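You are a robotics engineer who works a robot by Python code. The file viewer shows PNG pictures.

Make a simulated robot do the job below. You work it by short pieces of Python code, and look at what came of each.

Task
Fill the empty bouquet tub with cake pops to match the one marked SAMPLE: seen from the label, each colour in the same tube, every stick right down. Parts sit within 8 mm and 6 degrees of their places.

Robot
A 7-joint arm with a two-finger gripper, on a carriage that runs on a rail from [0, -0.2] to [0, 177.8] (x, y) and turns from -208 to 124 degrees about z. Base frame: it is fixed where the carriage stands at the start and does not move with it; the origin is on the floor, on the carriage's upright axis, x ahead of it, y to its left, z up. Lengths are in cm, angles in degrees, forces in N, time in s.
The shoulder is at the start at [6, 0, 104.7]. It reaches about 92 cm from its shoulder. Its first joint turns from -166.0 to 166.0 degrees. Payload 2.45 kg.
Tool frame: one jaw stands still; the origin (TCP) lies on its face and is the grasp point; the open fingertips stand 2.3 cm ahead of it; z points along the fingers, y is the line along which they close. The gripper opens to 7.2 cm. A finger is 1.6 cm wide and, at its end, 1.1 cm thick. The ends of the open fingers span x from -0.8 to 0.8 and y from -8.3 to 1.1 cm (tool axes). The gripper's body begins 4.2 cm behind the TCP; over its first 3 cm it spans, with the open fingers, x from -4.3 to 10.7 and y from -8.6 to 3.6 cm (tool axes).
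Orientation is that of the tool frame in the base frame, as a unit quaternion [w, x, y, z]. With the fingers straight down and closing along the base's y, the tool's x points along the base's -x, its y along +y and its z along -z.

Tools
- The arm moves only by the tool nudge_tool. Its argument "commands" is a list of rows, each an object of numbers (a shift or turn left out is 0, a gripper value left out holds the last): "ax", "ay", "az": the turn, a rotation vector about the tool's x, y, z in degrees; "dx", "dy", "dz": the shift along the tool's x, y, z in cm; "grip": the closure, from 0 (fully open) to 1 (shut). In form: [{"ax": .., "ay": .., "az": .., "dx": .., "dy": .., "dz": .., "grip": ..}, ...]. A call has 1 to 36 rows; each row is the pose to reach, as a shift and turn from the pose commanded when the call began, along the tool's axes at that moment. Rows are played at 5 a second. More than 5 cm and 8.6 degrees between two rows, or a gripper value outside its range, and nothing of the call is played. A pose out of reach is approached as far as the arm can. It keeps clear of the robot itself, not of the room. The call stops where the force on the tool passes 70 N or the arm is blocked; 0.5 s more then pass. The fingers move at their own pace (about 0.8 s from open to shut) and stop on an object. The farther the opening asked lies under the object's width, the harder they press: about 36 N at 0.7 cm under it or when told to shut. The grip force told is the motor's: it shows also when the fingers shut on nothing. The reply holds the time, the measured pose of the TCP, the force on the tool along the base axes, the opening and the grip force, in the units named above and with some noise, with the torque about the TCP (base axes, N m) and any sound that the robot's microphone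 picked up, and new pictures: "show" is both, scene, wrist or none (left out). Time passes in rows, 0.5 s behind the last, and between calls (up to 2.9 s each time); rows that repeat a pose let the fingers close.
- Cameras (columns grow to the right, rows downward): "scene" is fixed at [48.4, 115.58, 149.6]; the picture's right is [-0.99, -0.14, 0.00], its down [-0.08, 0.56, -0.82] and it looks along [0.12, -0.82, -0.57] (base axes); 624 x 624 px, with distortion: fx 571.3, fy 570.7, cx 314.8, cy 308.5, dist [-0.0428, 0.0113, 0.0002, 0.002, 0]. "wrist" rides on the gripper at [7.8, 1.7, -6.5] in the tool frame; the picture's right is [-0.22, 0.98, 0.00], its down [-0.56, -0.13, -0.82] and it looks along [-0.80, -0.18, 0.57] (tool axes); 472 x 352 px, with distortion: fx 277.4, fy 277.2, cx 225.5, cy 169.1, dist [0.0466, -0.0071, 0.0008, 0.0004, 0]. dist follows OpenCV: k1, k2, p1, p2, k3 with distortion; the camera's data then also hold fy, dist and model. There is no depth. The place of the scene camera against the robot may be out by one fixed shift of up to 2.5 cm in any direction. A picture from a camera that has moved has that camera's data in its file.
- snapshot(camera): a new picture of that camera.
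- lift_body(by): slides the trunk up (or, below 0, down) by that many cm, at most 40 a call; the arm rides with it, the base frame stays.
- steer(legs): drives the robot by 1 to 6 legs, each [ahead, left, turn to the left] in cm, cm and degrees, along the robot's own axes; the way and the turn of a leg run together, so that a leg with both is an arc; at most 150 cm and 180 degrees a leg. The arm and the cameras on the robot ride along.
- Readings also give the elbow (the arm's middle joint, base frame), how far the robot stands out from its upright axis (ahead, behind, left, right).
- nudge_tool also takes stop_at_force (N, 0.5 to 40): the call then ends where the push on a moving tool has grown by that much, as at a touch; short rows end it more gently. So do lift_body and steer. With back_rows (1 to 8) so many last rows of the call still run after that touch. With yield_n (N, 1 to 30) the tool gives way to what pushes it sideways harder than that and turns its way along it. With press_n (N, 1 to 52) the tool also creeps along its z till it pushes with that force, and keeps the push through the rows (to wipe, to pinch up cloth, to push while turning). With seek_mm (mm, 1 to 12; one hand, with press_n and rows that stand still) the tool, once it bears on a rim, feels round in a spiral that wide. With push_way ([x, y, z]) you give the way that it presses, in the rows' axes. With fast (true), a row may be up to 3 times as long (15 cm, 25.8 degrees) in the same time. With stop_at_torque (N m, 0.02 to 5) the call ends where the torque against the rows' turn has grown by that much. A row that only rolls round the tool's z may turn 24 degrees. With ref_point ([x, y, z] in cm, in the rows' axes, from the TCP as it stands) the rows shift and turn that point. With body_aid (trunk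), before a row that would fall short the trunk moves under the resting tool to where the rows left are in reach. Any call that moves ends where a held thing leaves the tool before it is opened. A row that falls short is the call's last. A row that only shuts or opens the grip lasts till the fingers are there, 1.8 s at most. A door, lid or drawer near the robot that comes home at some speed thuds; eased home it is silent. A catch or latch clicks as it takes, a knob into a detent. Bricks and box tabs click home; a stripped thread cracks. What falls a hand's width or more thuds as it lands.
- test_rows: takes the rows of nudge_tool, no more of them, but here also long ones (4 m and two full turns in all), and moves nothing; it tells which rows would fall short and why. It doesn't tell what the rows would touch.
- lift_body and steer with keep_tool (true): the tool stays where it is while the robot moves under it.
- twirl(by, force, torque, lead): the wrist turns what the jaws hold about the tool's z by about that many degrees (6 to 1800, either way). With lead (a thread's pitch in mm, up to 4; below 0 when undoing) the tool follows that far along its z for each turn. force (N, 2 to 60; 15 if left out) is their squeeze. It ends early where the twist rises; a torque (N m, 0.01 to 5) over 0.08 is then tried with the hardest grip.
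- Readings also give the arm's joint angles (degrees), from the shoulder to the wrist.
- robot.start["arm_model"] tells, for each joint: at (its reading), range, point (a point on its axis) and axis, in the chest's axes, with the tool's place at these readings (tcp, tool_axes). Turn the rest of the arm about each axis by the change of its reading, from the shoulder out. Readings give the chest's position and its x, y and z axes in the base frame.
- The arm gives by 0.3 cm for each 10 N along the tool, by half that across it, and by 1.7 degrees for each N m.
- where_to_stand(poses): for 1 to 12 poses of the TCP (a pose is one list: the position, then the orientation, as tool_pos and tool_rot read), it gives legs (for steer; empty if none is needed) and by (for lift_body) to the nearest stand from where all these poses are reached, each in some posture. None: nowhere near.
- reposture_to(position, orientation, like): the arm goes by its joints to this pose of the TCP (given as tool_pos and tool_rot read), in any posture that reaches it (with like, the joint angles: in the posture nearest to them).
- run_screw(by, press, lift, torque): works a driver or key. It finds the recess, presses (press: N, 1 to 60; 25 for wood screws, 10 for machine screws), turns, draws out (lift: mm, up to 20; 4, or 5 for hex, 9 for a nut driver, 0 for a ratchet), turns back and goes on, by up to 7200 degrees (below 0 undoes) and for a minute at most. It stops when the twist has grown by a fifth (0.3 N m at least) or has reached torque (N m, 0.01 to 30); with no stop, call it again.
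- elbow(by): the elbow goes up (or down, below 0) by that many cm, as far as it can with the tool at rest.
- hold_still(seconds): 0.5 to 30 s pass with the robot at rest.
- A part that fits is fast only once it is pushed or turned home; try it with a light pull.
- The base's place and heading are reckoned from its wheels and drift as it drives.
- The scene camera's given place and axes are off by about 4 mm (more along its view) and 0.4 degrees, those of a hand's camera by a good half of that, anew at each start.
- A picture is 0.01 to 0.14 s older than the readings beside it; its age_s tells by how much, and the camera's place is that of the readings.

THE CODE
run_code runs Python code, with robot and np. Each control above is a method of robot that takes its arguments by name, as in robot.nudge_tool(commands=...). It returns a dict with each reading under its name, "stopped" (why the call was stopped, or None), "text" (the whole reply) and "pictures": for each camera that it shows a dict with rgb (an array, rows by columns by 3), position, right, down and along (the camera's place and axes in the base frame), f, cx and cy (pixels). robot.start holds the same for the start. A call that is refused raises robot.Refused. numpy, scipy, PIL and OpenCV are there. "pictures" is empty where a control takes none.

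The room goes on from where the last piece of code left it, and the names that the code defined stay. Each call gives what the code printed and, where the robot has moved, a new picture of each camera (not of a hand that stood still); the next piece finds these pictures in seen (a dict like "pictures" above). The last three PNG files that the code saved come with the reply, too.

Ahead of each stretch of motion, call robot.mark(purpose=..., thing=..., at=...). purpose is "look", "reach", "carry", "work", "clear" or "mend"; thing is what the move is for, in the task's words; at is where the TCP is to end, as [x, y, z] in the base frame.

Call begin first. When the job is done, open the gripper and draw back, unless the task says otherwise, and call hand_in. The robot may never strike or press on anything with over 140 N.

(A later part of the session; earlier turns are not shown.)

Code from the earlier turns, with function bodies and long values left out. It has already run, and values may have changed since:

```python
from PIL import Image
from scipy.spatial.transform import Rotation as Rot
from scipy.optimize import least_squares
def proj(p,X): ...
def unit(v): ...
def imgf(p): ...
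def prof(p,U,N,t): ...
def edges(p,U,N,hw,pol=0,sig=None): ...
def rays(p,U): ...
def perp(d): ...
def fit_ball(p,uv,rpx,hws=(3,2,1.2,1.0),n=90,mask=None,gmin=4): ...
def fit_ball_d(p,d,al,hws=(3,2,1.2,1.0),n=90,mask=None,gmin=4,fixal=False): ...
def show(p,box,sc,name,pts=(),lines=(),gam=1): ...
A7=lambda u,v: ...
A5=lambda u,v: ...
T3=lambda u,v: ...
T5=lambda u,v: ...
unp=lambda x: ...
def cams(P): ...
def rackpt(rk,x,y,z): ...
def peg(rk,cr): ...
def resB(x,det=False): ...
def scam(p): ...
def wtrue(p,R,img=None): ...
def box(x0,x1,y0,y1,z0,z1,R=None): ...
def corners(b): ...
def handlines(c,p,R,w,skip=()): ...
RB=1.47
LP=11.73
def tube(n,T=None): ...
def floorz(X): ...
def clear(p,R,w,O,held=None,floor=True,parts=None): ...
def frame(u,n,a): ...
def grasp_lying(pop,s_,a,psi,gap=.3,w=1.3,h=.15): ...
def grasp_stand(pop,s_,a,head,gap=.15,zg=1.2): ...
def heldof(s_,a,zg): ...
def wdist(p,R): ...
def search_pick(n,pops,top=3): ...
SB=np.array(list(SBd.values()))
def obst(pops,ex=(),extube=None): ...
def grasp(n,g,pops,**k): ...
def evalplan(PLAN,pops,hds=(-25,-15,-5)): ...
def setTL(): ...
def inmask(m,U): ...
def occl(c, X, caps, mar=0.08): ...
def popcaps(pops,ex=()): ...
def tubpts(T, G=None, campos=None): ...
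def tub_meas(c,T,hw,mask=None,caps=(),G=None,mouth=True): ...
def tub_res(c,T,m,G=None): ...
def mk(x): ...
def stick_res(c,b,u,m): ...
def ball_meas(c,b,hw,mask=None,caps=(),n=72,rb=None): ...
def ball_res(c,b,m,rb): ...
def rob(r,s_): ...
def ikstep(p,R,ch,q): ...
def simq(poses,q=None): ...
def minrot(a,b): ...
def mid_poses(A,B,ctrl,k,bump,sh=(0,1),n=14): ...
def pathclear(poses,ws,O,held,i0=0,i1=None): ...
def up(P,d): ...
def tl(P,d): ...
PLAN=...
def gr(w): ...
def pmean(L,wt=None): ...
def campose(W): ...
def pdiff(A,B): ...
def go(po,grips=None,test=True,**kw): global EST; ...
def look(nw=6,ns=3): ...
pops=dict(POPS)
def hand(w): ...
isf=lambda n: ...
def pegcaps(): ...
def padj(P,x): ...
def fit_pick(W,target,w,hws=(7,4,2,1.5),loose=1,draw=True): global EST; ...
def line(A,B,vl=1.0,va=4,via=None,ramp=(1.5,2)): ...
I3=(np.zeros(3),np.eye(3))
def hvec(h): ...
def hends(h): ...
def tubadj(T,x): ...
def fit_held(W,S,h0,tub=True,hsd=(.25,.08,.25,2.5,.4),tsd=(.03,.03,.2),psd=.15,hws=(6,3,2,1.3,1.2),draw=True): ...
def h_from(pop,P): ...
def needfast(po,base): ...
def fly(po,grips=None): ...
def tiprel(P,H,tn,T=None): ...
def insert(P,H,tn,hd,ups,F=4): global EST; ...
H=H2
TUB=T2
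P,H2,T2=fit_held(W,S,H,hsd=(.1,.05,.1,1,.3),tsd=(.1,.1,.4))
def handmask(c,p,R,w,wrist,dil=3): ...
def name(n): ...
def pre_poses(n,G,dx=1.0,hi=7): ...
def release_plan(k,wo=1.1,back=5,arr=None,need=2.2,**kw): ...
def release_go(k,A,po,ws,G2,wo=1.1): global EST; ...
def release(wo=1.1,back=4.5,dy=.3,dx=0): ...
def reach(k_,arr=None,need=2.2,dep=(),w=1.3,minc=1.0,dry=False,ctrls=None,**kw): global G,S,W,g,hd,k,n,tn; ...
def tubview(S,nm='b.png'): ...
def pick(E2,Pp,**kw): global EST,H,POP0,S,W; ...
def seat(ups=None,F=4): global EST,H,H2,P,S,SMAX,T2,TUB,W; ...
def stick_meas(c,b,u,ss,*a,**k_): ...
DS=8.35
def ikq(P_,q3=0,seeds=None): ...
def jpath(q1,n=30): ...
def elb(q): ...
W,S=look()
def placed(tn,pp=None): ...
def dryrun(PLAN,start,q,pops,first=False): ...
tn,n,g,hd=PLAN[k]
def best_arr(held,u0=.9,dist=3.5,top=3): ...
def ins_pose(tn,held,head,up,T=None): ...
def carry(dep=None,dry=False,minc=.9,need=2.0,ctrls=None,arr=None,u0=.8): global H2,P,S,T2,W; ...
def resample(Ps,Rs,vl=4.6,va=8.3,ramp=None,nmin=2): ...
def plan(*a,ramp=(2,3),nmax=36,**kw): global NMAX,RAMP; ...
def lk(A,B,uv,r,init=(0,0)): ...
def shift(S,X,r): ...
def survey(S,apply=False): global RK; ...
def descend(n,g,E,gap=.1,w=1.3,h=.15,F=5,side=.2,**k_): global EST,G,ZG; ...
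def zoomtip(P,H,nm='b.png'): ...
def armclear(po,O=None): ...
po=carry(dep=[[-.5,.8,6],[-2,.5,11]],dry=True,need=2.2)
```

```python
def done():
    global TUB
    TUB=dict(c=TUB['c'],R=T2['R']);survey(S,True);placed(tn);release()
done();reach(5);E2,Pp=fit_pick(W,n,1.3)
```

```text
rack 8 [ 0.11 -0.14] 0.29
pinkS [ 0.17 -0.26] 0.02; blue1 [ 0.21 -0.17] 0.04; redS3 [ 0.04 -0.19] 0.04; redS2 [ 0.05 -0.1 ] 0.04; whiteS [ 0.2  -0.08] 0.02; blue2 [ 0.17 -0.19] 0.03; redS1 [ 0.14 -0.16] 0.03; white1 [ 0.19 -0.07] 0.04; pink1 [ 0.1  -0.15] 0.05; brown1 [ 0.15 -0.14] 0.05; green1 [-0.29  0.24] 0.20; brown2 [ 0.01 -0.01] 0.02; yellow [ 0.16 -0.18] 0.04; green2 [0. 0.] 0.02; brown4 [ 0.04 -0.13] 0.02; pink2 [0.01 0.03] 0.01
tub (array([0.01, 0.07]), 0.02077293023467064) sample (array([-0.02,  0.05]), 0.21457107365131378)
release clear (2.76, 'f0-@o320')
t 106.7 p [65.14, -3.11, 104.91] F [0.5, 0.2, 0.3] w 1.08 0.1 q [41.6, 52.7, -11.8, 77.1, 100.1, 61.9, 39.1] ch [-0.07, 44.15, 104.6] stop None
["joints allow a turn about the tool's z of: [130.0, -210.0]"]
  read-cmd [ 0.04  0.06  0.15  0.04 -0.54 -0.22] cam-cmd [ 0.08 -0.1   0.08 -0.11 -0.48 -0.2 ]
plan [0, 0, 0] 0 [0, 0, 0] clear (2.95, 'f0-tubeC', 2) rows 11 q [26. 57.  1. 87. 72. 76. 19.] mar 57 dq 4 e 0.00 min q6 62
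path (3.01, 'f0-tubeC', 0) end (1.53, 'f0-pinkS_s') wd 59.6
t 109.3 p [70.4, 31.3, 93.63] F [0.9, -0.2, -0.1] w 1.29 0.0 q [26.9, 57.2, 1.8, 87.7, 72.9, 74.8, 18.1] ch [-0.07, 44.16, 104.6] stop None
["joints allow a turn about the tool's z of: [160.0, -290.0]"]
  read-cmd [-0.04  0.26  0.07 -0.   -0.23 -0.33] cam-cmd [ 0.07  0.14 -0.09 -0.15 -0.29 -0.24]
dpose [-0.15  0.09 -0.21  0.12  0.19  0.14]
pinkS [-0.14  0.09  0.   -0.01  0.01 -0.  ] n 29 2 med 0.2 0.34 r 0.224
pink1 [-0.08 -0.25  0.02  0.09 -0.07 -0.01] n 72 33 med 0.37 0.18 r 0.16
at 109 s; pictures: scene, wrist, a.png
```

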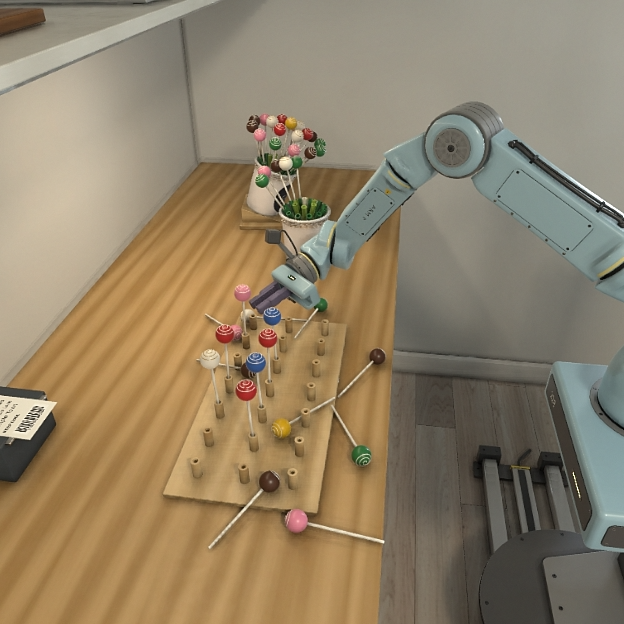

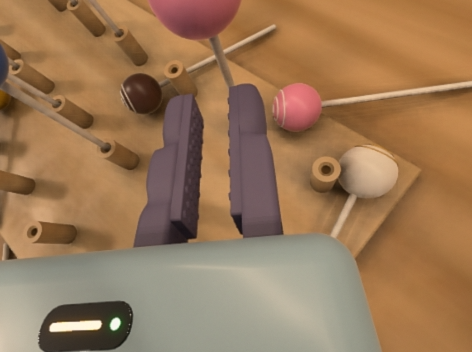

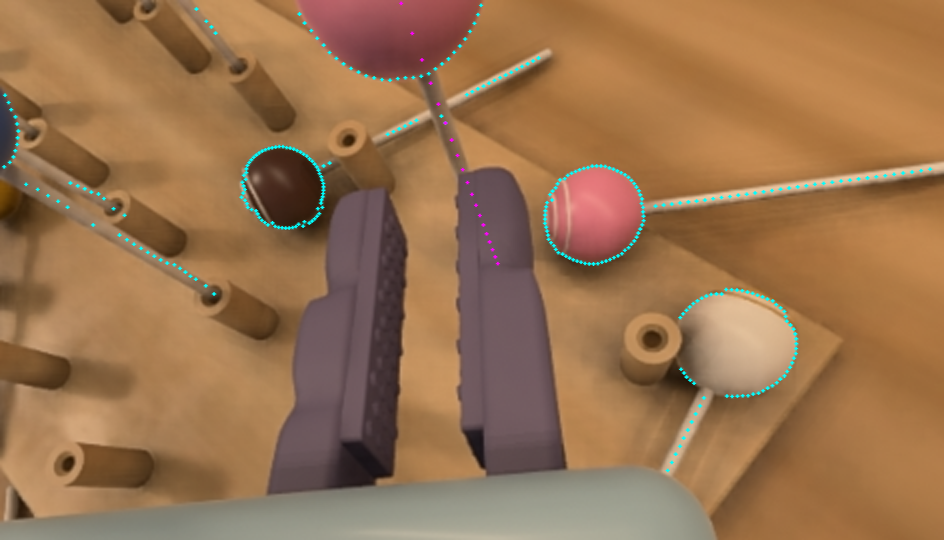

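```python
pick(E2,Pp,gap=-.09,side=.28)
if n not in pops:carry()
```

```text
zg 1.20 d [-0.18  0.11 -3.05] others (2.75, 'motor-peg10') own (-0.1, 'f1-pinkS_s')
t 111.7 p [72.5, 33.25, 92.74] F [-1.1, 0.7, -0.2] w 0.39 32.8 q [24.4, 59.2, 2.1, 84.5, 74.8, 72.9, 19.3] ch [-0.08, 44.17, 104.6] stop None
["joints allow a turn about the tool's z of: [150.0, -300.0]"]
  read-cmd [ 0.2  -0.2   0.17  0.18 -0.06  0.41] cam-cmd [ 0.19 -0.13 -0.06 -0.09 -0.04  0.35]
h0 [ 3.95 -0.16 -0.24 20.    0.  ]
dpose [0. 0. 0. 0. 0. 0.] held [ 4.04 -0.1  -0.27 20.    0.  ] dtub [0. 0. 0.] rb 1.471 {'wb': (63, 0.37), 'ws': (0, None)}
arr [0.14 0.53 0.84] [(2.01, 'held-tub'), (2.68, 'f0-@o20'), (3.48, 'f0-@o20'), (4.12, 'held-@o20')] end (1.55, 'f0-@o20')
plan [0, 0, -1] 0 [0, 0, 0] clear (3.48, 'f0-@o20', 20) rows 11 q [ 20.  50. -25.  73.  84.  30.  58.] mar 59 dq 8 e 0.00 min q6 30
path (3.17, 'held-tubeo50', 11) start (2.85, 'body-blue1', 0) (1.04, 'held-peg21', 2) end (0.88, 'held-tub', -1)
t 114.9 p [72.38, 5.51, 104.96] F [0.2, -0.5, 0.3] w 0.39 33.2 q [20.0, 50.2, -25.4, 73.7, 85.0, 30.7, 56.6] ch [-0.05, 44.16, 104.67] stop None
["joints allow a turn about the tool's z of: [110.0, -360.0]"]
  read-cmd [-0.12  0.   -0.06 -0.08 -0.14 -0.1 ] cam-cmd [-0.2  -0.12 -0.24 -0.1   0.07 -0.07]
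dpose [-0.05 -0.14 -0.04 -0.09  0.08 -0.23] held [ 3.99 -0.15 -0.23 20.   -0.  ] dtub [0.02 0.02 0.23] rb 1.474 {'wb': (64, 0.18), 'ws': (0, None), 'wt': (337, 0.11), 'sb': (39, 0.16), 'ss': (0, None)}
up 0.48 side(tool) [-0.03  0.12 -0.08] angle 0.3
at 115 s; pictures: scene, wrist, a.png
```

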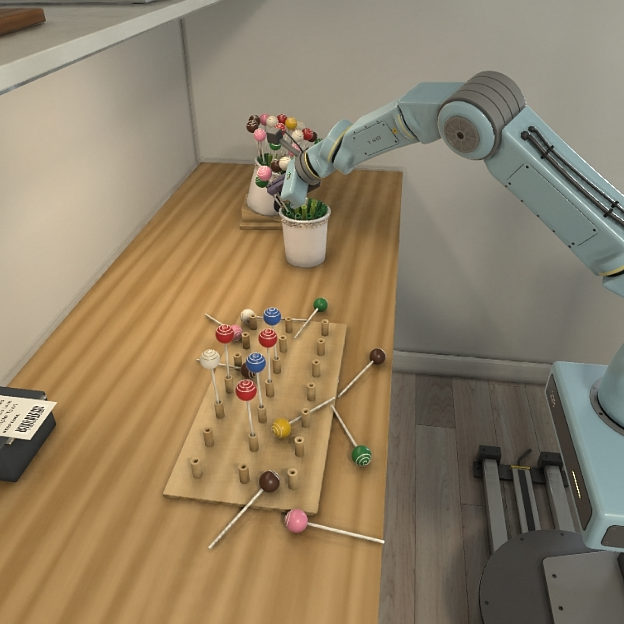

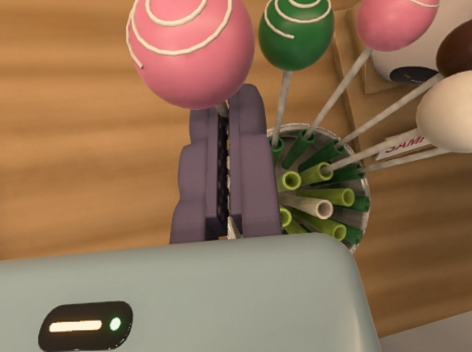

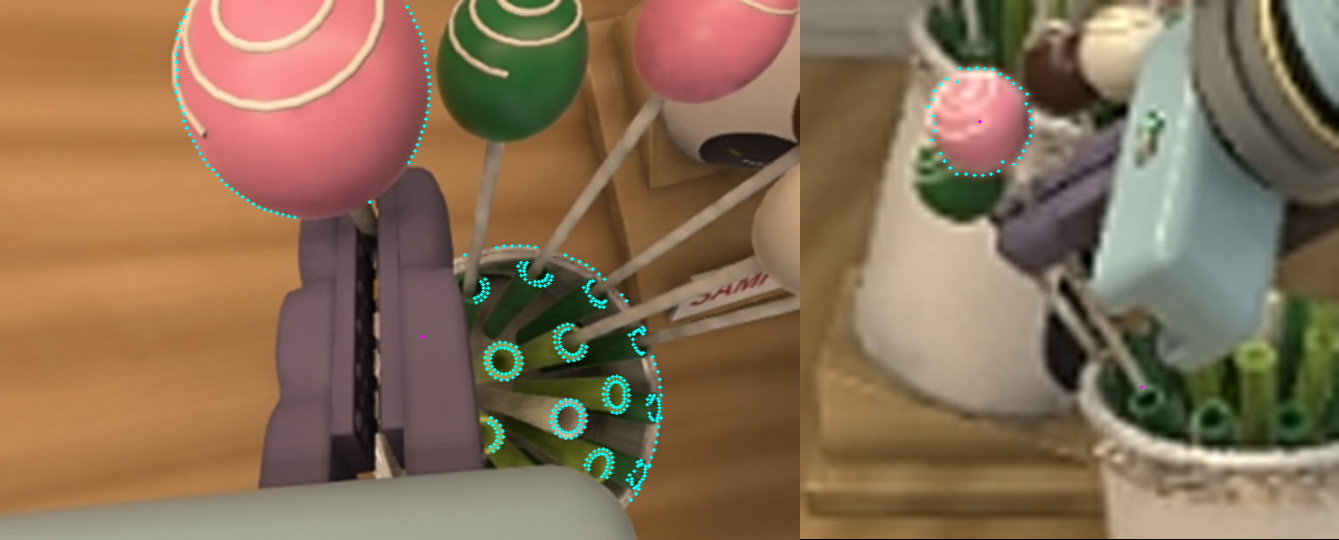

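```python
P,H2,T2=fit_held(W,S,H,psd=.2,tsd=(.05,.05,1.5),draw=False);print(tiprel(P,H2,tn,T2),Rot.from_matrix(T2['R']).as_rotvec(degrees=True));zoomtip(P,H2)
```

```text
dpose [-0.06 -0.12 -0.03 -0.07  0.14 -0.02] held [ 3.99 -0.15 -0.23 19.95  0.  ] dtub [0.02 0.02 0.56] rb 1.474 {'wb': (64, 0.19), 'ws': (0, None), 'wt': (335, 0.11), 'sb': (39, 0.16), 'ss': (1, 0.0)}
up 0.49 side(tool) [-0.03  0.12 -0.09] angle 0.4 [0.   0.   0.86]
at 115 s; pictures: b.png
```

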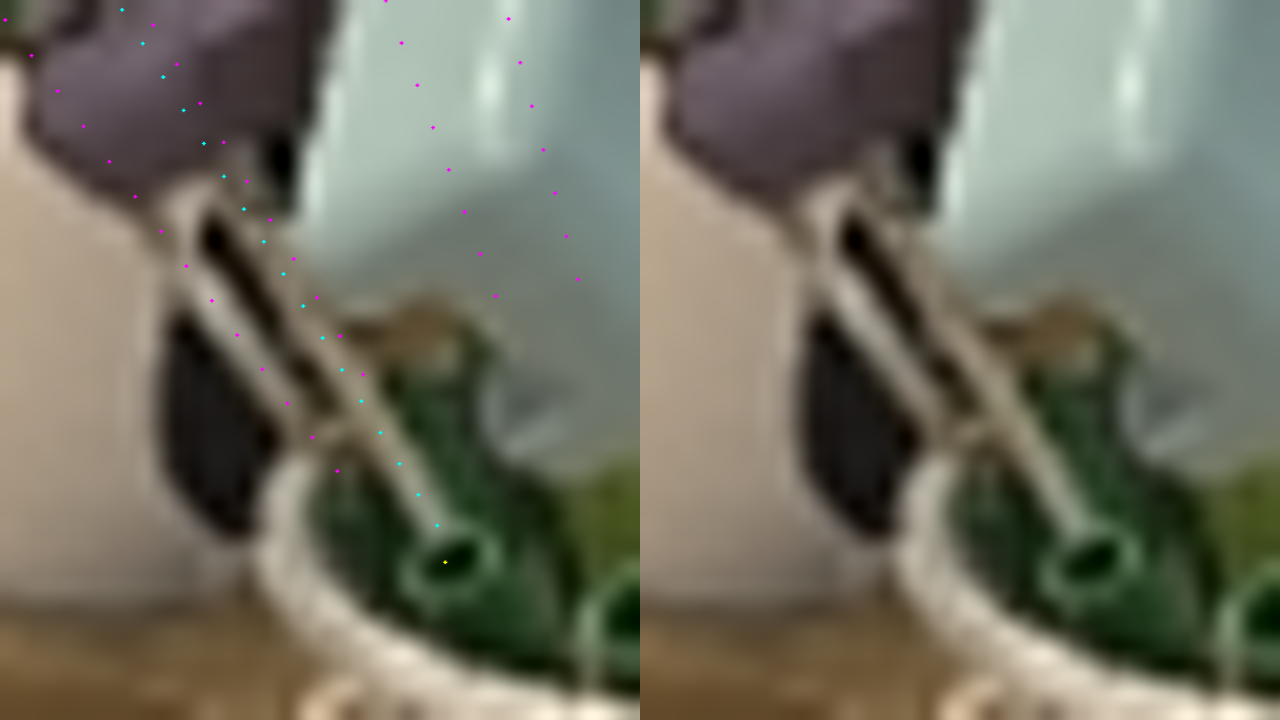

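```python
TUB=dict(c=np.array([67.77,-1.45,99.21]),R=T2['R'])
_fh=fit_held
def fit_held(W,S,h0,**kw):
    if 'tsd' in kw:kw['tsd']=(.005,.02,kw['tsd'][2])
    return _fh(W,S,h0,**kw)
P,H2,T2=fit_held(W,S,H,psd=.2,tsd=(0,0,.3),draw=False);H2[3]+=.3;print(tiprel(P,H2,tn,T2),P[0]+P[1]@hends(H2)[1]);zoomtip(P,H2)
```

```text
dpose [-0.13 -0.14 -0.02 -0.05  0.2  -0.09] held [ 3.98 -0.15 -0.21 20.29 -0.  ] dtub [ 0.    0.   -0.03] rb 1.477 {'wb': (64, 0.19), 'ws': (0, None), 'wt': (337, 0.1), 'sb': (38, 0.25), 'ss': (1, 0.0)}
up 0.49 side(tool) [0.02 0.11 0.05] angle 0.2 [71.    2.35 97.57]
at 115 s; pictures: b.png
```

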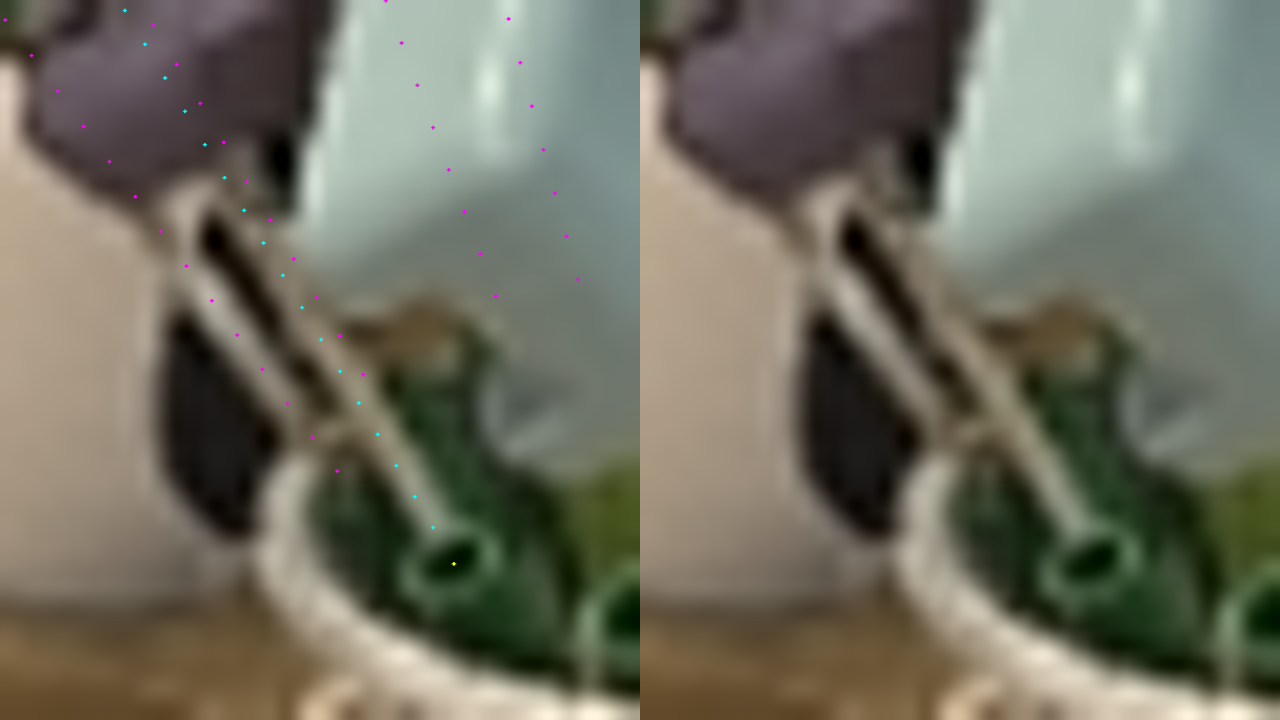

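```python
T2['c'][0]=67.795
UPS=[.4,.2,0,-.3,-.65,-1.05,-1.5,-1.95,-2.35,-2.7,-2.95]+list(np.arange(-3.15,-4.0,-.13))
seat(ups=UPS,F=5)
```

```text
up 0.48 side(tool) [0.01 0.11 0.03] angle 0.2
clear (1.55, 'f0-@o20')
t 118.7 p [71.18, 4.06, 101.68] F [1.0, 0.5, 4.3] w 0.39 33.2 q [22.5, 52.1, -23.1, 75.8, 93.3, 31.0, 45.7] ch [-0.07, 44.19, 104.68] stop None
["joints allow a turn about the tool's z of: [120.0, -220.0]"]
  read-cmd [ 0.27  0.28  0.68 -0.13 -0.61  0.24] cam-cmd [ 0.17  0.25  0.5  -0.25 -0.35  0.05]
up -3.47 side(tool) [0.02 0.01 0.05] angle 0.3
dpose [ 0.14  0.03  0.11 -0.03  0.14 -0.05] held [ 3.98 -0.16 -0.21 20.59 -0.  ] dtub [ 0.    0.   -0.08] rb 1.478 {'wb': (64, 0.17), 'ws': (0, None), 'wt': (380, 0.12), 'sb': (37, 0.15), 'ss': (0, None)}
up -3.32 side(tool) [0.05 0.02 0.12] angle 0.3
at 119 s; pictures: scene, wrist, a.png
```

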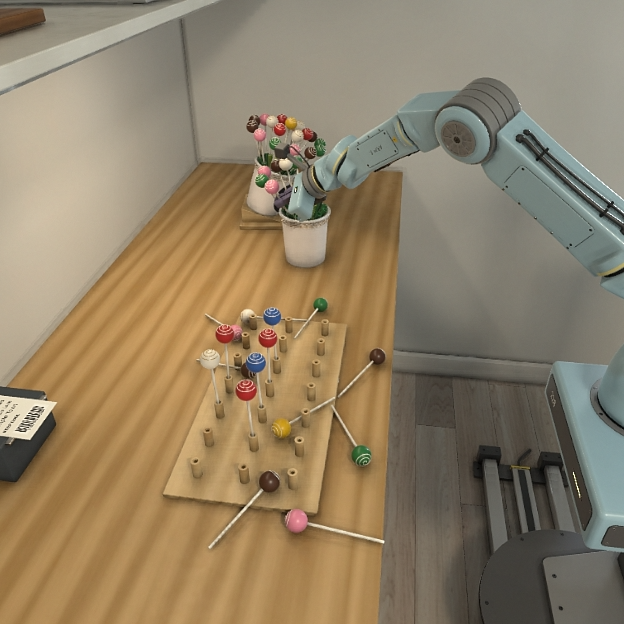

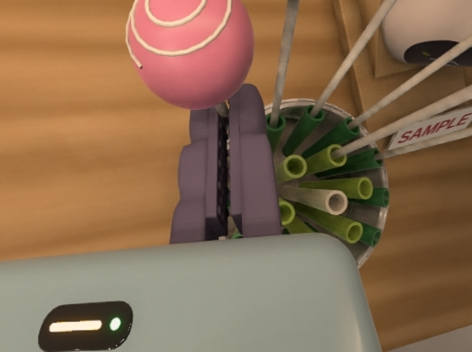

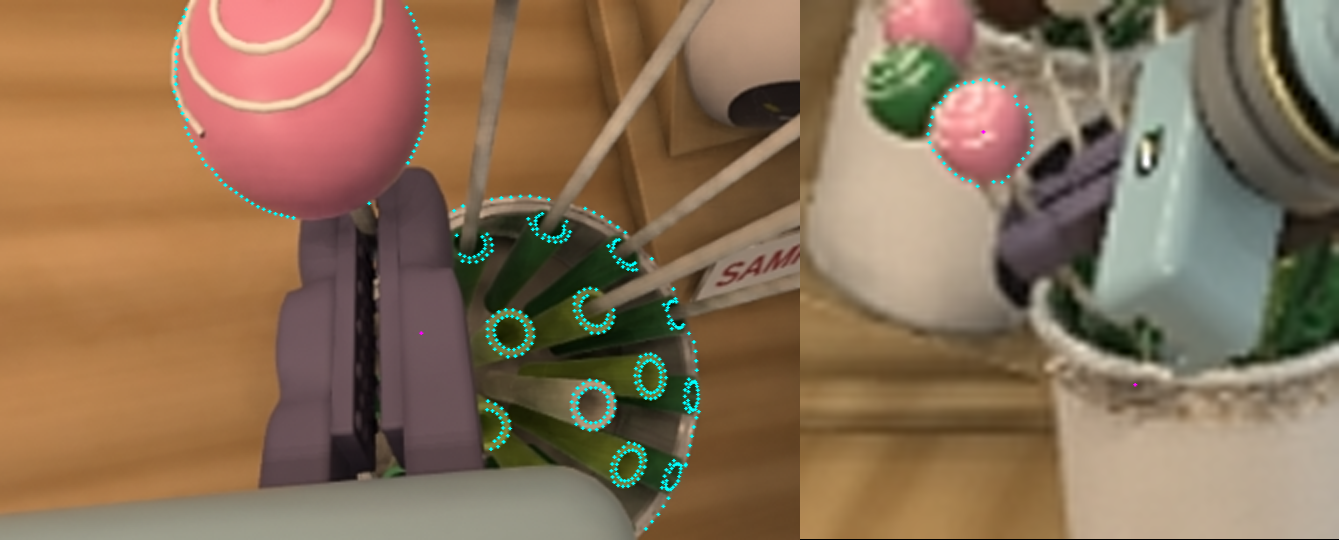

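```python
done()
PLAN[6]=('i35','redS1',(4.2,20,22),0)
po=reach(6,dry=True);print(np.array([p for p,R in po])[::2].T,armclear(po))
```

```text
rack 8 [ 0.11 -0.14] 0.31
blue1 [ 0.21 -0.18] 0.04; redS3 [ 0.05 -0.19] 0.04; redS2 [ 0.05 -0.11] 0.04; whiteS [ 0.2  -0.08] 0.02; blue2 [ 0.17 -0.19] 0.03; redS1 [ 0.15 -0.16] 0.03; white1 [ 0.2  -0.04] 0.08; pink1 [ 0.1  -0.15] 0.06; brown1 [ 0.15 -0.15] 0.06; green1 [-0.29  0.23] 0.20; brown2 [ 0. -0.] 0.02; yellow [ 0.16 -0.17] 0.04; green2 [0.01 0.  ] 0.02; brown4 [ 0.04 -0.13] 0.02; pink2 [0.01 0.01] 0.00
tub (array([-0.01,  0.13]), 0.02113249897956848) sample (array([0.03, 0.08]), 0.24332402646541595)
release clear (1.82, 'f0-@o20_s')
t 120.8 p [67.45, 4.89, 104.02] F [0.8, -0.1, -0.6] w 1.08 0.0 q [22.6, 45.7, -23.3, 84.8, 96.3, 32.6, 38.6] ch [-0.05, 44.17, 104.67] stop None
["joints allow a turn about the tool's z of: [130.0, -210.0]"]
  read-cmd [-0.21  0.1  -0.17 -0.01 -0.56  0.07] cam-cmd [-0.28  0.   -0.23 -0.13 -0.32  0.25]
plan [0, 1.6, 0] 0 [-3, 0, 3] clear (2.56, 'm0-@o50', 0) rows 16 q [ -7.  43.   1. 124. 146.  65. -13.] mar 16 dq 12 e 0.00 min q6 33
path (2.76, 'f0-@o50', 0) end (1.53, 'f0-redS1_s') wd 44.7
[[ 67.11  65.04  62.67  60.81  59.6   59.05  59.14  61.97]
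 [  5.82  11.51  19.43  27.75  36.09  44.36  52.47  56.33]
 [104.11 104.26 103.97 103.02 101.43  99.2   96.38  94.12]] (10.5, 'green2')
at 121 s; pictures: scene, wrist
```

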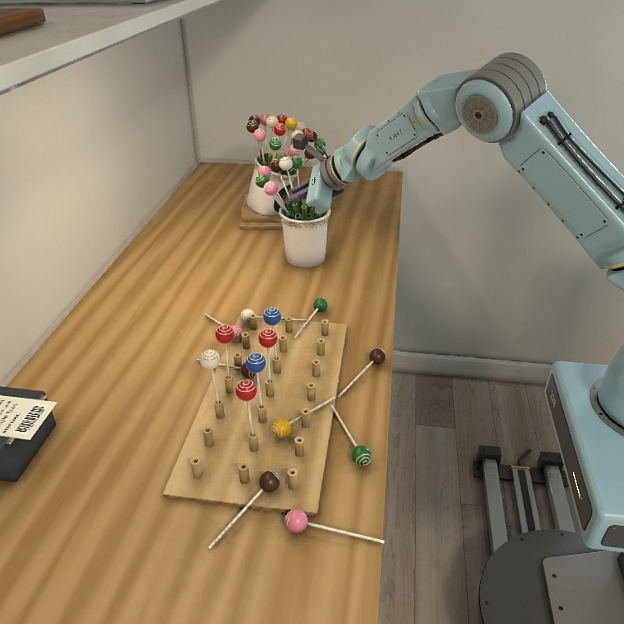

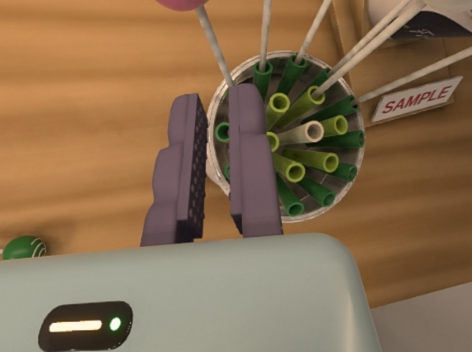

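```python
reach(6);E2,Pp=fit_pick(W,n,1.3)
```

```text
plan [0, 1.6, 0] 0 [-3, 0, 3] clear (2.56, 'm0-@o50', 0) rows 16 q [ -7.  43.   1. 124. 146.  65. -13.] mar 16 dq 12 e 0.00 min q6 33
path (2.76, 'f0-@o50', 0) end (1.53, 'f0-redS1_s') wd 44.7
t 124.4 p [62.75, 56.59, 94.08] F [-0.2, -1.0, 0.5] w 1.27 0.0 q [-8.6, 43.4, -0.6, 123.6, 145.9, 65.2, -11.3] ch [-0.05, 44.17, 104.67] stop None
["joints allow a turn about the tool's z of: [220.0, -250.0]"]
  read-cmd [ 0.16  0.01  0.23  0.38  0.18 -0.11] cam-cmd [ 0.16 -0.1   0.06  0.23  0.18 -0.04]
dpose [ 0.07 -0.02 -0.02 -0.03  0.03 -0.06]
redS1 [-0.06  0.07 -0.    0.01 -0.01 -0.  ] n 35 1 med 0.12 0.35 r 0.231
yellow [ 0.01 -0.07 -0.    0.2  -0.22  0.  ] n 30 9 med 0.33 0.07 r 0.192
at 124 s; pictures: scene, wrist, a.png
```

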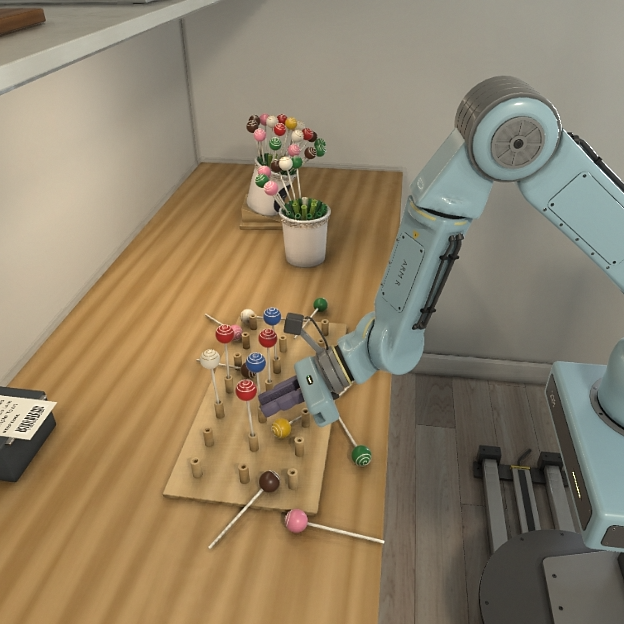

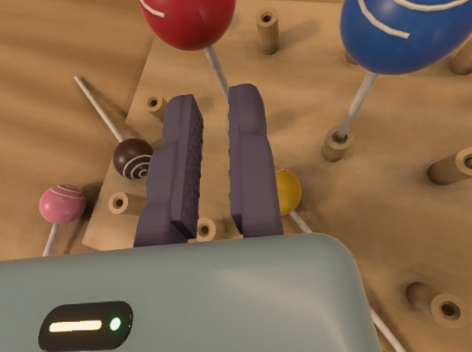

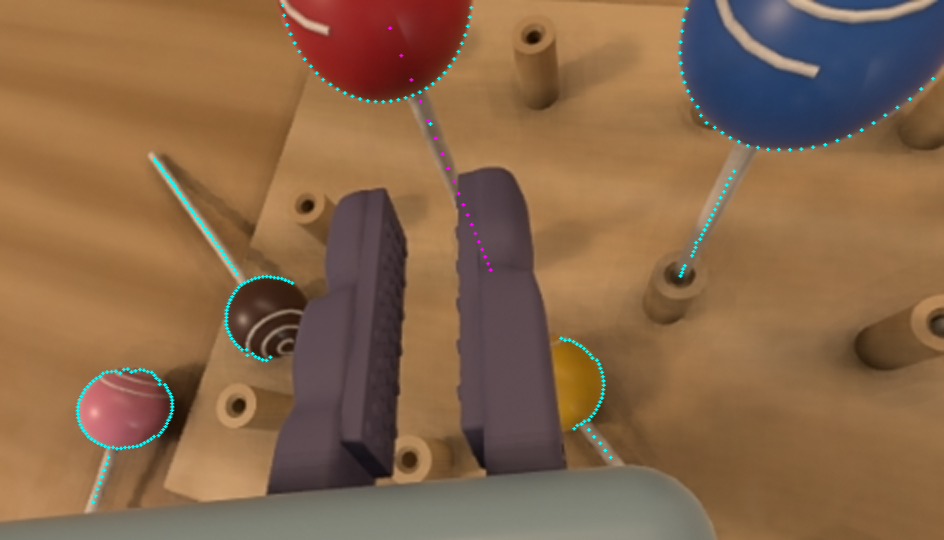

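```python
pick(E2,Pp,gap=-.09,side=.28)
if n not in pops:carry(dep=[[-4.5,-.5,3]],need=2.3,minc=1.5)
```

```text
zg 1.20 d [ 0.15  0.41 -3.08] others (2.65, 'body-blue2') own (-0.1, 'f1-redS1_s')
t 126.8 p [65.14, 58.27, 92.84] F [0.9, -0.8, 0.2] w 0.42 32.9 q [-10.6, 46.6, -0.8, 118.3, 148.9, 62.8, -11.6] ch [-0.05, 44.16, 104.67] stop None
["joints allow a turn about the tool's z of: [220.0, -260.0]"]
  read-cmd [-0.06  0.29  0.18 -0.19 -0.1  -0.15] cam-cmd [ 0.11  0.08  0.11 -0.35 -0.   -0.14]
h0 [ 3.95 -0.16 -0.24 20.    0.  ]
dpose [ 0.  0.  0.  0. -0. -0.] held [ 3.95 -0.17 -0.27 20.    0.  ] dtub [0. 0. 0.] rb 1.47 {'wb': (66, 0.12), 'ws': (0, None)}
arr [0.   0.37 0.93] [(2.17, 'f1-@i335'), (2.69, 'm0-@o50'), (3.3, 'm0-@o50'), (3.29, 'held-@o50')] end (1.71, 'f1-@i335')
plan [0, 1, -1] 0 [-3, 0, 3] clear (2.82, 'held-@o50', 19) rows 17 q [38. 50. -4. 67. 68. 38. 68.] mar 15 dq 13 e 0.00 min q6 38
path (2.72, 'm0-@o50', 17) start (2.66, 'f2-blue2', 1) (1.0, 'held-peg15', 2) end (1.71, 'f1-@i335', -1)
t 131.3 p [70.55, 1.23, 106.73] F [-0.2, -0.2, -1.1] w 0.42 33.2 q [36.8, 50.6, -7.2, 66.9, 70.2, 39.8, 66.4] ch [-0.05, 44.17, 104.68] stop None
["joints allow a turn about the tool's z of: [110.0, -330.0]"]
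  read-cmd [ 0.12  0.14 -0.25  0.18 -0.06 -0.08] cam-cmd [ 0.15  0.12 -0.32  0.02  0.16  0.06]
dpose [ 0.   -0.05 -0.18 -0.06  0.11  0.  ] held [ 3.94 -0.16 -0.27 20.   -0.  ] dtub [ 0.    0.   -0.02] rb 1.474 {'wb': (64, 0.23), 'ws': (0, None), 'wt': (212, 0.11), 'sb': (38, 0.22), 'ss': (0, None)}
up 0.46 side(tool) [ 0.05 -0.08  0.13] angle 0.1
at 131 s; pictures: scene, wrist, a.png
```

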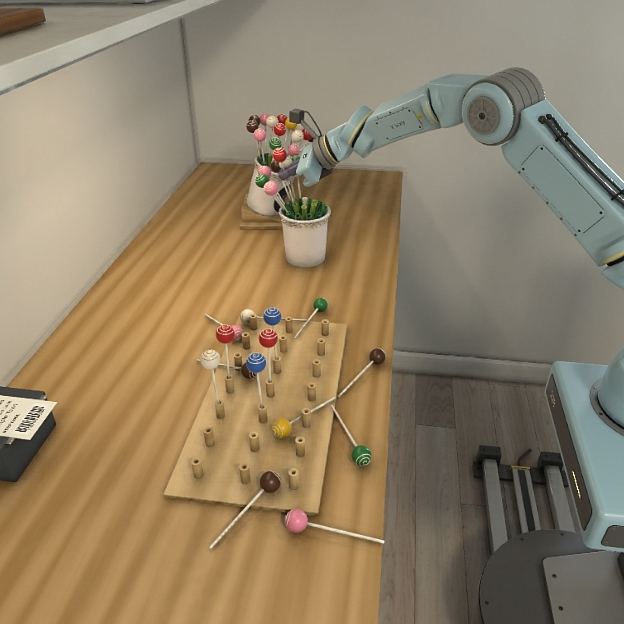

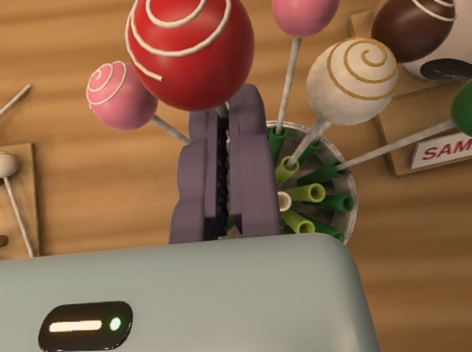

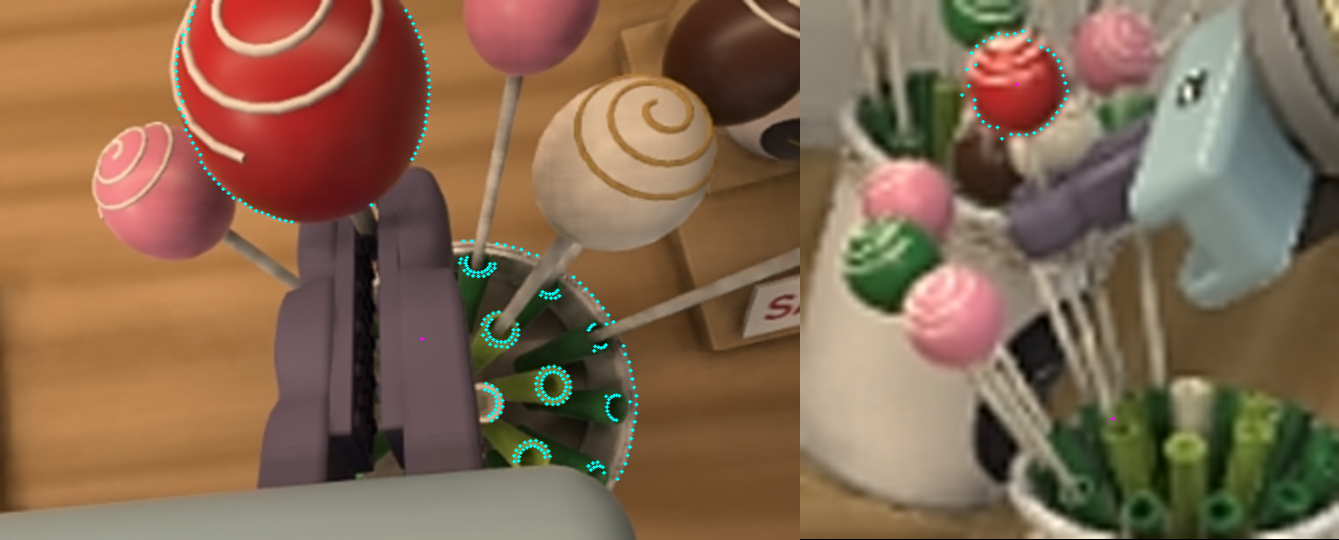

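```python
zoomtip(P,H2)
```

```text
at 131 s; pictures: b.png
```

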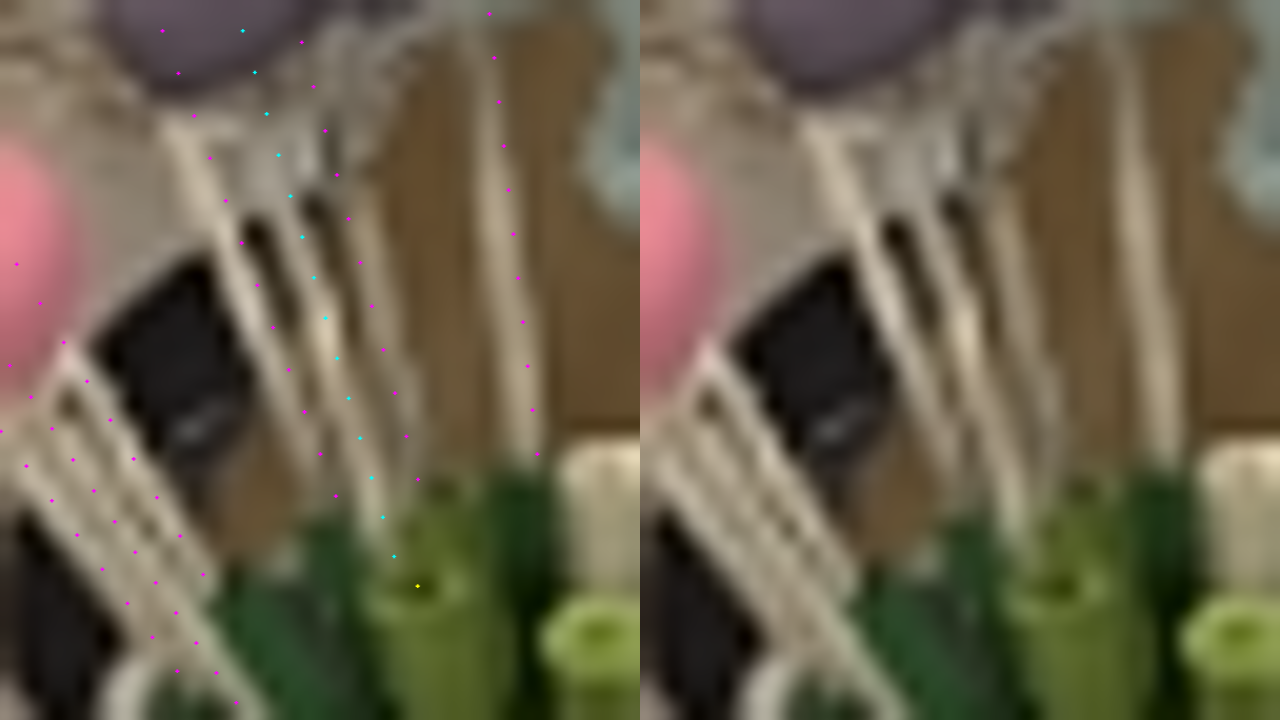

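```python
NEAR=2.5
def _fh(W,S,h0,tub=True,hsd=(.25,.08,.25,2.5,.4),tsd=(.03,.03,.2),psd=.15,hws=(6,3,2,1.3,1.2),draw=True,fixa=None):
    P0=W['est'];wm=handmask(wtrue(*I3,W),*I3,.42,True,2);wm0=handmask(wtrue(*I3,W),*I3,.42,True,0)
    x=np.zeros(16);sd=np.r_[[psd]*3,[.2]*3,hsd,tsd,.012,.05];oc=popcaps(pops)+[(b,b,RB+.05) for b in SB]
    def mk(x):
        P=padj(P0,x);h=h0+x[6:11];b,u=hvec(h);return P,h,P[0]+P[1]@b,P[1]@u,wtrue(*P,W),tubadj(TUB,x[11:14])
    for hw in hws:
        P,h,b,u,c,T=mk(x);m={}
        m['wb']=ball_meas(c,b,hw*1.5,wm,[(b,b+u*LP,.22)],n=120);m['ws']=stick_meas(c,b,u,np.arange(1.5,7,.1),hw,wm0)
        if tub:m['wt']=tub_meas(c,T,hw*.8,wm,oc+[(b,b,RB+.1),(b,b+u*LP,.22)])
        if S is not None:
            sm=handmask(S,*P,.42,False,0);hs=min(max(hw*.45,1),2.5)
            m['sb']=ball_meas(S,b,hs,sm,oc+[(b,b+u*LP,.22)],n=40)
            ss=np.arange(1.9,LP-.25,.22);Us=proj(S,b+np.outer(ss,u));dn=np.full(len(ss),99.)
            for n_,(bb,tt) in pops.items():
                if n_[0]=='@':dn=np.minimum(dn,np.linalg.norm(Us[:,None]-proj(S,np.linspace(bb,bb+unit(tt-bb)*DS,80))[None],axis=2).min(1))
            m['ss']=stick_meas(S,b,u,ss[dn>max(NEAR,hs*2)],hs,sm,oc)
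        def res(x,det=False):
            P,h,b,u,c,T=mk(x);r={'wb':ball_res(c,b,m['wb'],RB+x[14]),'ws':stick_res(c,b,u,m['ws'])}
            if tub:r['wt']=tub_res(c,T,m['wt'])
            if S is not None:r['sb']=ball_res(S,b,m['sb'],RB-.02+x[15]);r['ss']=stick_res(S,b,u,m['ss'])
            if det:return r
            wt=dict(wb=.5,ws=.4,wt=.4,sb=.6,ss=.8);sg=dict(wb=.5,ws=.5,wt=.35,sb=.3,ss=.2)
            return np.concatenate([x/sd]+[rob(v,sg[k]*max(1,hw*.7))*wt[k] for k,v in r.items()])
        f=least_squares(res,x,x_scale=sd);x=f.x
    P,h,b,u,c,T=mk(x);r=res(x,True)
    print('dpose',x[:6],'held',h,'dtub',x[11:14],{k:(len(v),float(np.median(np.abs(v)).round(2)) if len(v) else None) for k,v in r.items()})
    if draw:
        a=show(c,(40,0,440,270),2,None,[np.vstack([m[k]['E'] for k in m if k[0]=='w']),proj(c,[b+u*LP])])
        if S is not None:
            u0=proj(S,b+u*9.3)[0].astype(int);a2=show(S,(u0[0]-15,u0[1]-20,u0[0]+15,u0[1]+16),15,None,[m['ss']['E'],proj(S,b+np.outer(np.linspace(0,LP,12),u)),proj(S,tube(tn,T)[0])]);a=np.hstack([a,a2])
        Image.fromarray(a).save('a.png')
    return P,h,T
P,H2,T2=fit_held(W,S,H,psd=.2,tsd=(0,0,.3));print(tiprel(P,H2,tn,T2))
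if abs(H2[3]-20.45)>.35:H2[3]=20.45
seat(ups=UPS,F=5)
```

```text
dpose [ 0.   -0.05 -0.18 -0.06  0.1   0.  ] held [ 3.94 -0.16 -0.27 20.   -0.  ] dtub [ 0.    0.   -0.03] {'wb': (64, 0.24), 'ws': (0, None), 'wt': (211, 0.11), 'sb': (38, 0.24), 'ss': (0, None)}
up 0.45 side(tool) [ 0.05 -0.08  0.13] angle 0.1
up 0.45 side(tool) [ 0.08 -0.08  0.22] angle 0.3
clear (1.64, 'f1-@i335_s')
t 135.1 p [69.57, 0.59, 103.08] F [0.8, 0.5, 0.5] w 0.42 33.7 q [39.2, 52.5, -4.4, 69.5, 75.0, 38.6, 58.8] ch [-0.05, 44.17, 104.68] stop stopped in row 17: the force on the tool changed by as much as was asked; the commanded pose now lies on the row's line, as far along as the tool got
["joints allow a turn about the tool's z of: [110.0, -330.0]", "stopped in row 17: the force on the tool changed by as much as was asked; the commanded pose now lies on the row's line, as far along as the tool got"]
  read-cmd [ 0.1   0.16  0.67  0.27 -0.35  0.03] cam-cmd [ 0.09 -0.06  0.63  0.1  -0.28  0.24]
up -3.27 side(tool) [0.   0.02 0.01] angle 0.4
dpose [-0.03 -0.05 -0.05 -0.09  0.1   0.07] held [ 3.94 -0.15 -0.27 20.45 -0.  ] dtub [ 0.    0.   -0.09] {'wb': (65, 0.15), 'ws': (0, None), 'wt': (243, 0.13), 'sb': (39, 0.15), 'ss': (0, None)}
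up -3.33 side(tool) [-0.01  0.08 -0.03] angle 0.3
at 135 s; pictures: scene, wrist, a.png
```

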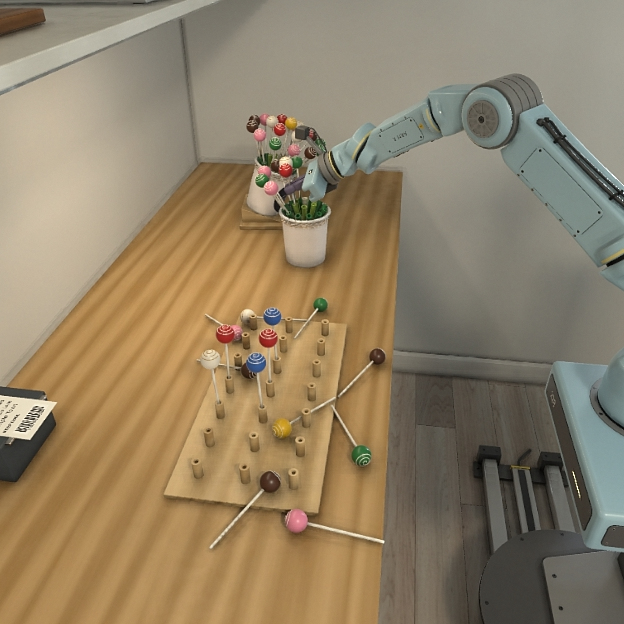

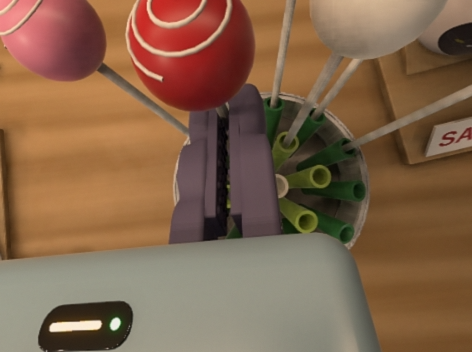

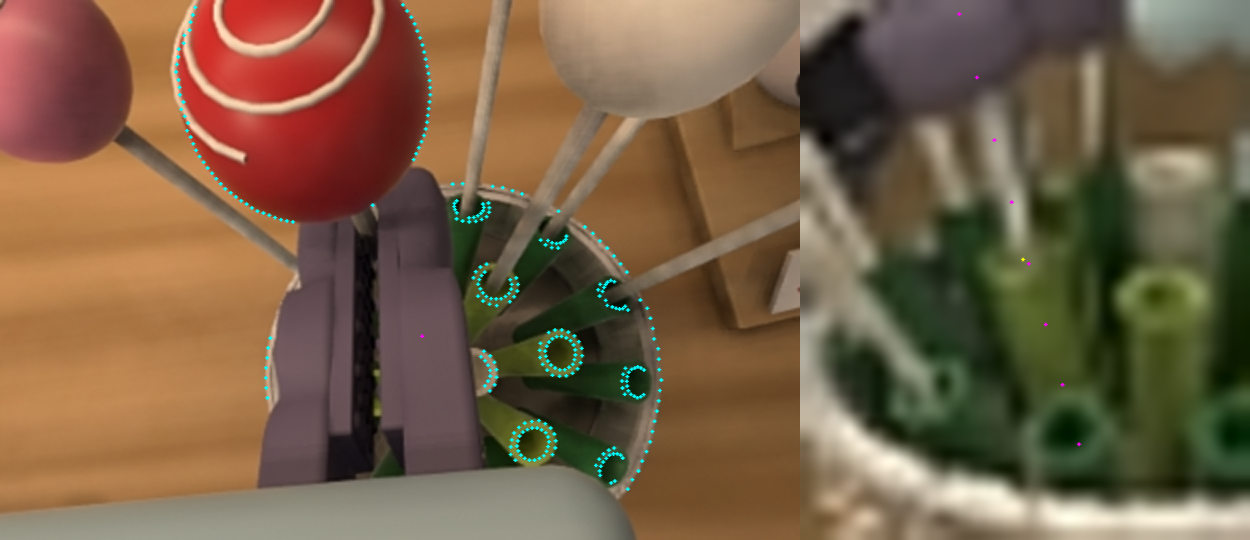

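```python
done()
po=reach(7,dry=True);print(np.array([p for p,R in po])[::2].T,armclear(po))
reach(7,minc=1.8);E2,Pp=fit_pick(W,n,1.3)
```

```text
rack 8 [ 0.03 -0.12] 0.47
blue1 [ 0.18 -0.17] 0.04; redS3 [-0.03 -0.19] 0.04; redS2 [-0.01 -0.11] 0.04; whiteS [ 0.12 -0.03] 0.02; blue2 [ 0.14 -0.21] 0.04; white1 [ 0.17 -0.01] 0.07; pink1 [ 0.02 -0.16] 0.06; brown1 [ 0.08 -0.1 ] 0.08; green1 [-0.29  0.28] 0.20; brown2 [ 0.   -0.01] 0.02; yellow [ 0.08 -0.21] 0.03; green2 [0. 0.] 0.03; brown4 [-0.07 -0.14] 0.03; pink2 [0.01 0.02] 0.01
tub (array([-0.02,  0.06]), 0.019652610644698143) sample (array([-0.  ,  0.05]), 0.2287256121635437)
release clear (1.56, 'f0-@i335_s')
t 136.8 p [65.6, 0.49, 105.44] F [0.0, 0.1, -0.4] w 1.09 0.1 q [41.7, 46.6, -3.9, 77.2, 75.2, 40.3, 55.1] ch [-0.04, 44.16, 104.68] stop None
["joints allow a turn about the tool's z of: [120.0, -330.0]"]
  read-cmd [-0.11  0.06  0.06  0.07  0.22 -0.25] cam-cmd [-0.2  -0.11  0.06  0.14  0.32  0.03]
plan [0, 0, -1] 0 [0, 0, 0] clear (2.61, 'm0-@i35', 0) rows 13 q [  9.  44.   5. 127. 138.  73. -19.] mar 15 dq 12 e 0.01 min q6 32
path (2.89, 'f0-@i35', 0) end (1.53, 'f0-redS2_s') wd 42.9
[[ 65.36  64.04  62.62  61.21  59.79  59.34  61.98]
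 [  1.94  10.01  18.74  27.46  36.19  44.01  45.  ]
 [105.05 103.1  101.    98.89  96.78  94.65  93.62]] (8.6, 'brown2')
plan [0, 0, -1] 0 [0, 0, 0] clear (2.61, 'm0-@i35', 0) rows 13 q [  9.  44.   5. 127. 138.  73. -19.] mar 15 dq 12 e 0.01 min q6 32
path (2.89, 'f0-@i35', 0) end (1.53, 'f0-redS2_s') wd 42.9
t 139.7 p [62.22, 45.12, 93.84] F [-0.1, 0.1, -0.2] w 1.3 0.0 q [7.1, 44.2, 2.4, 126.9, 138.2, 73.3, -17.4] ch [-0.04, 44.17, 104.66] stop None
["joints allow a turn about the tool's z of: [250.0, -240.0]"]
  read-cmd [ 0.24  0.12  0.22  0.19 -0.12 -0.2 ] cam-cmd [ 0.21  0.1  -0.1   0.14  0.   -0.07]
dpose [ 0.03 -0.03  0.03  0.    0.03 -0.06]
redS2 [-0.02 -0.01  0.   -0.   -0.    0.  ] n 34 0 med 0.13 None r None
at 140 s; pictures: scene, wrist, a.png
```

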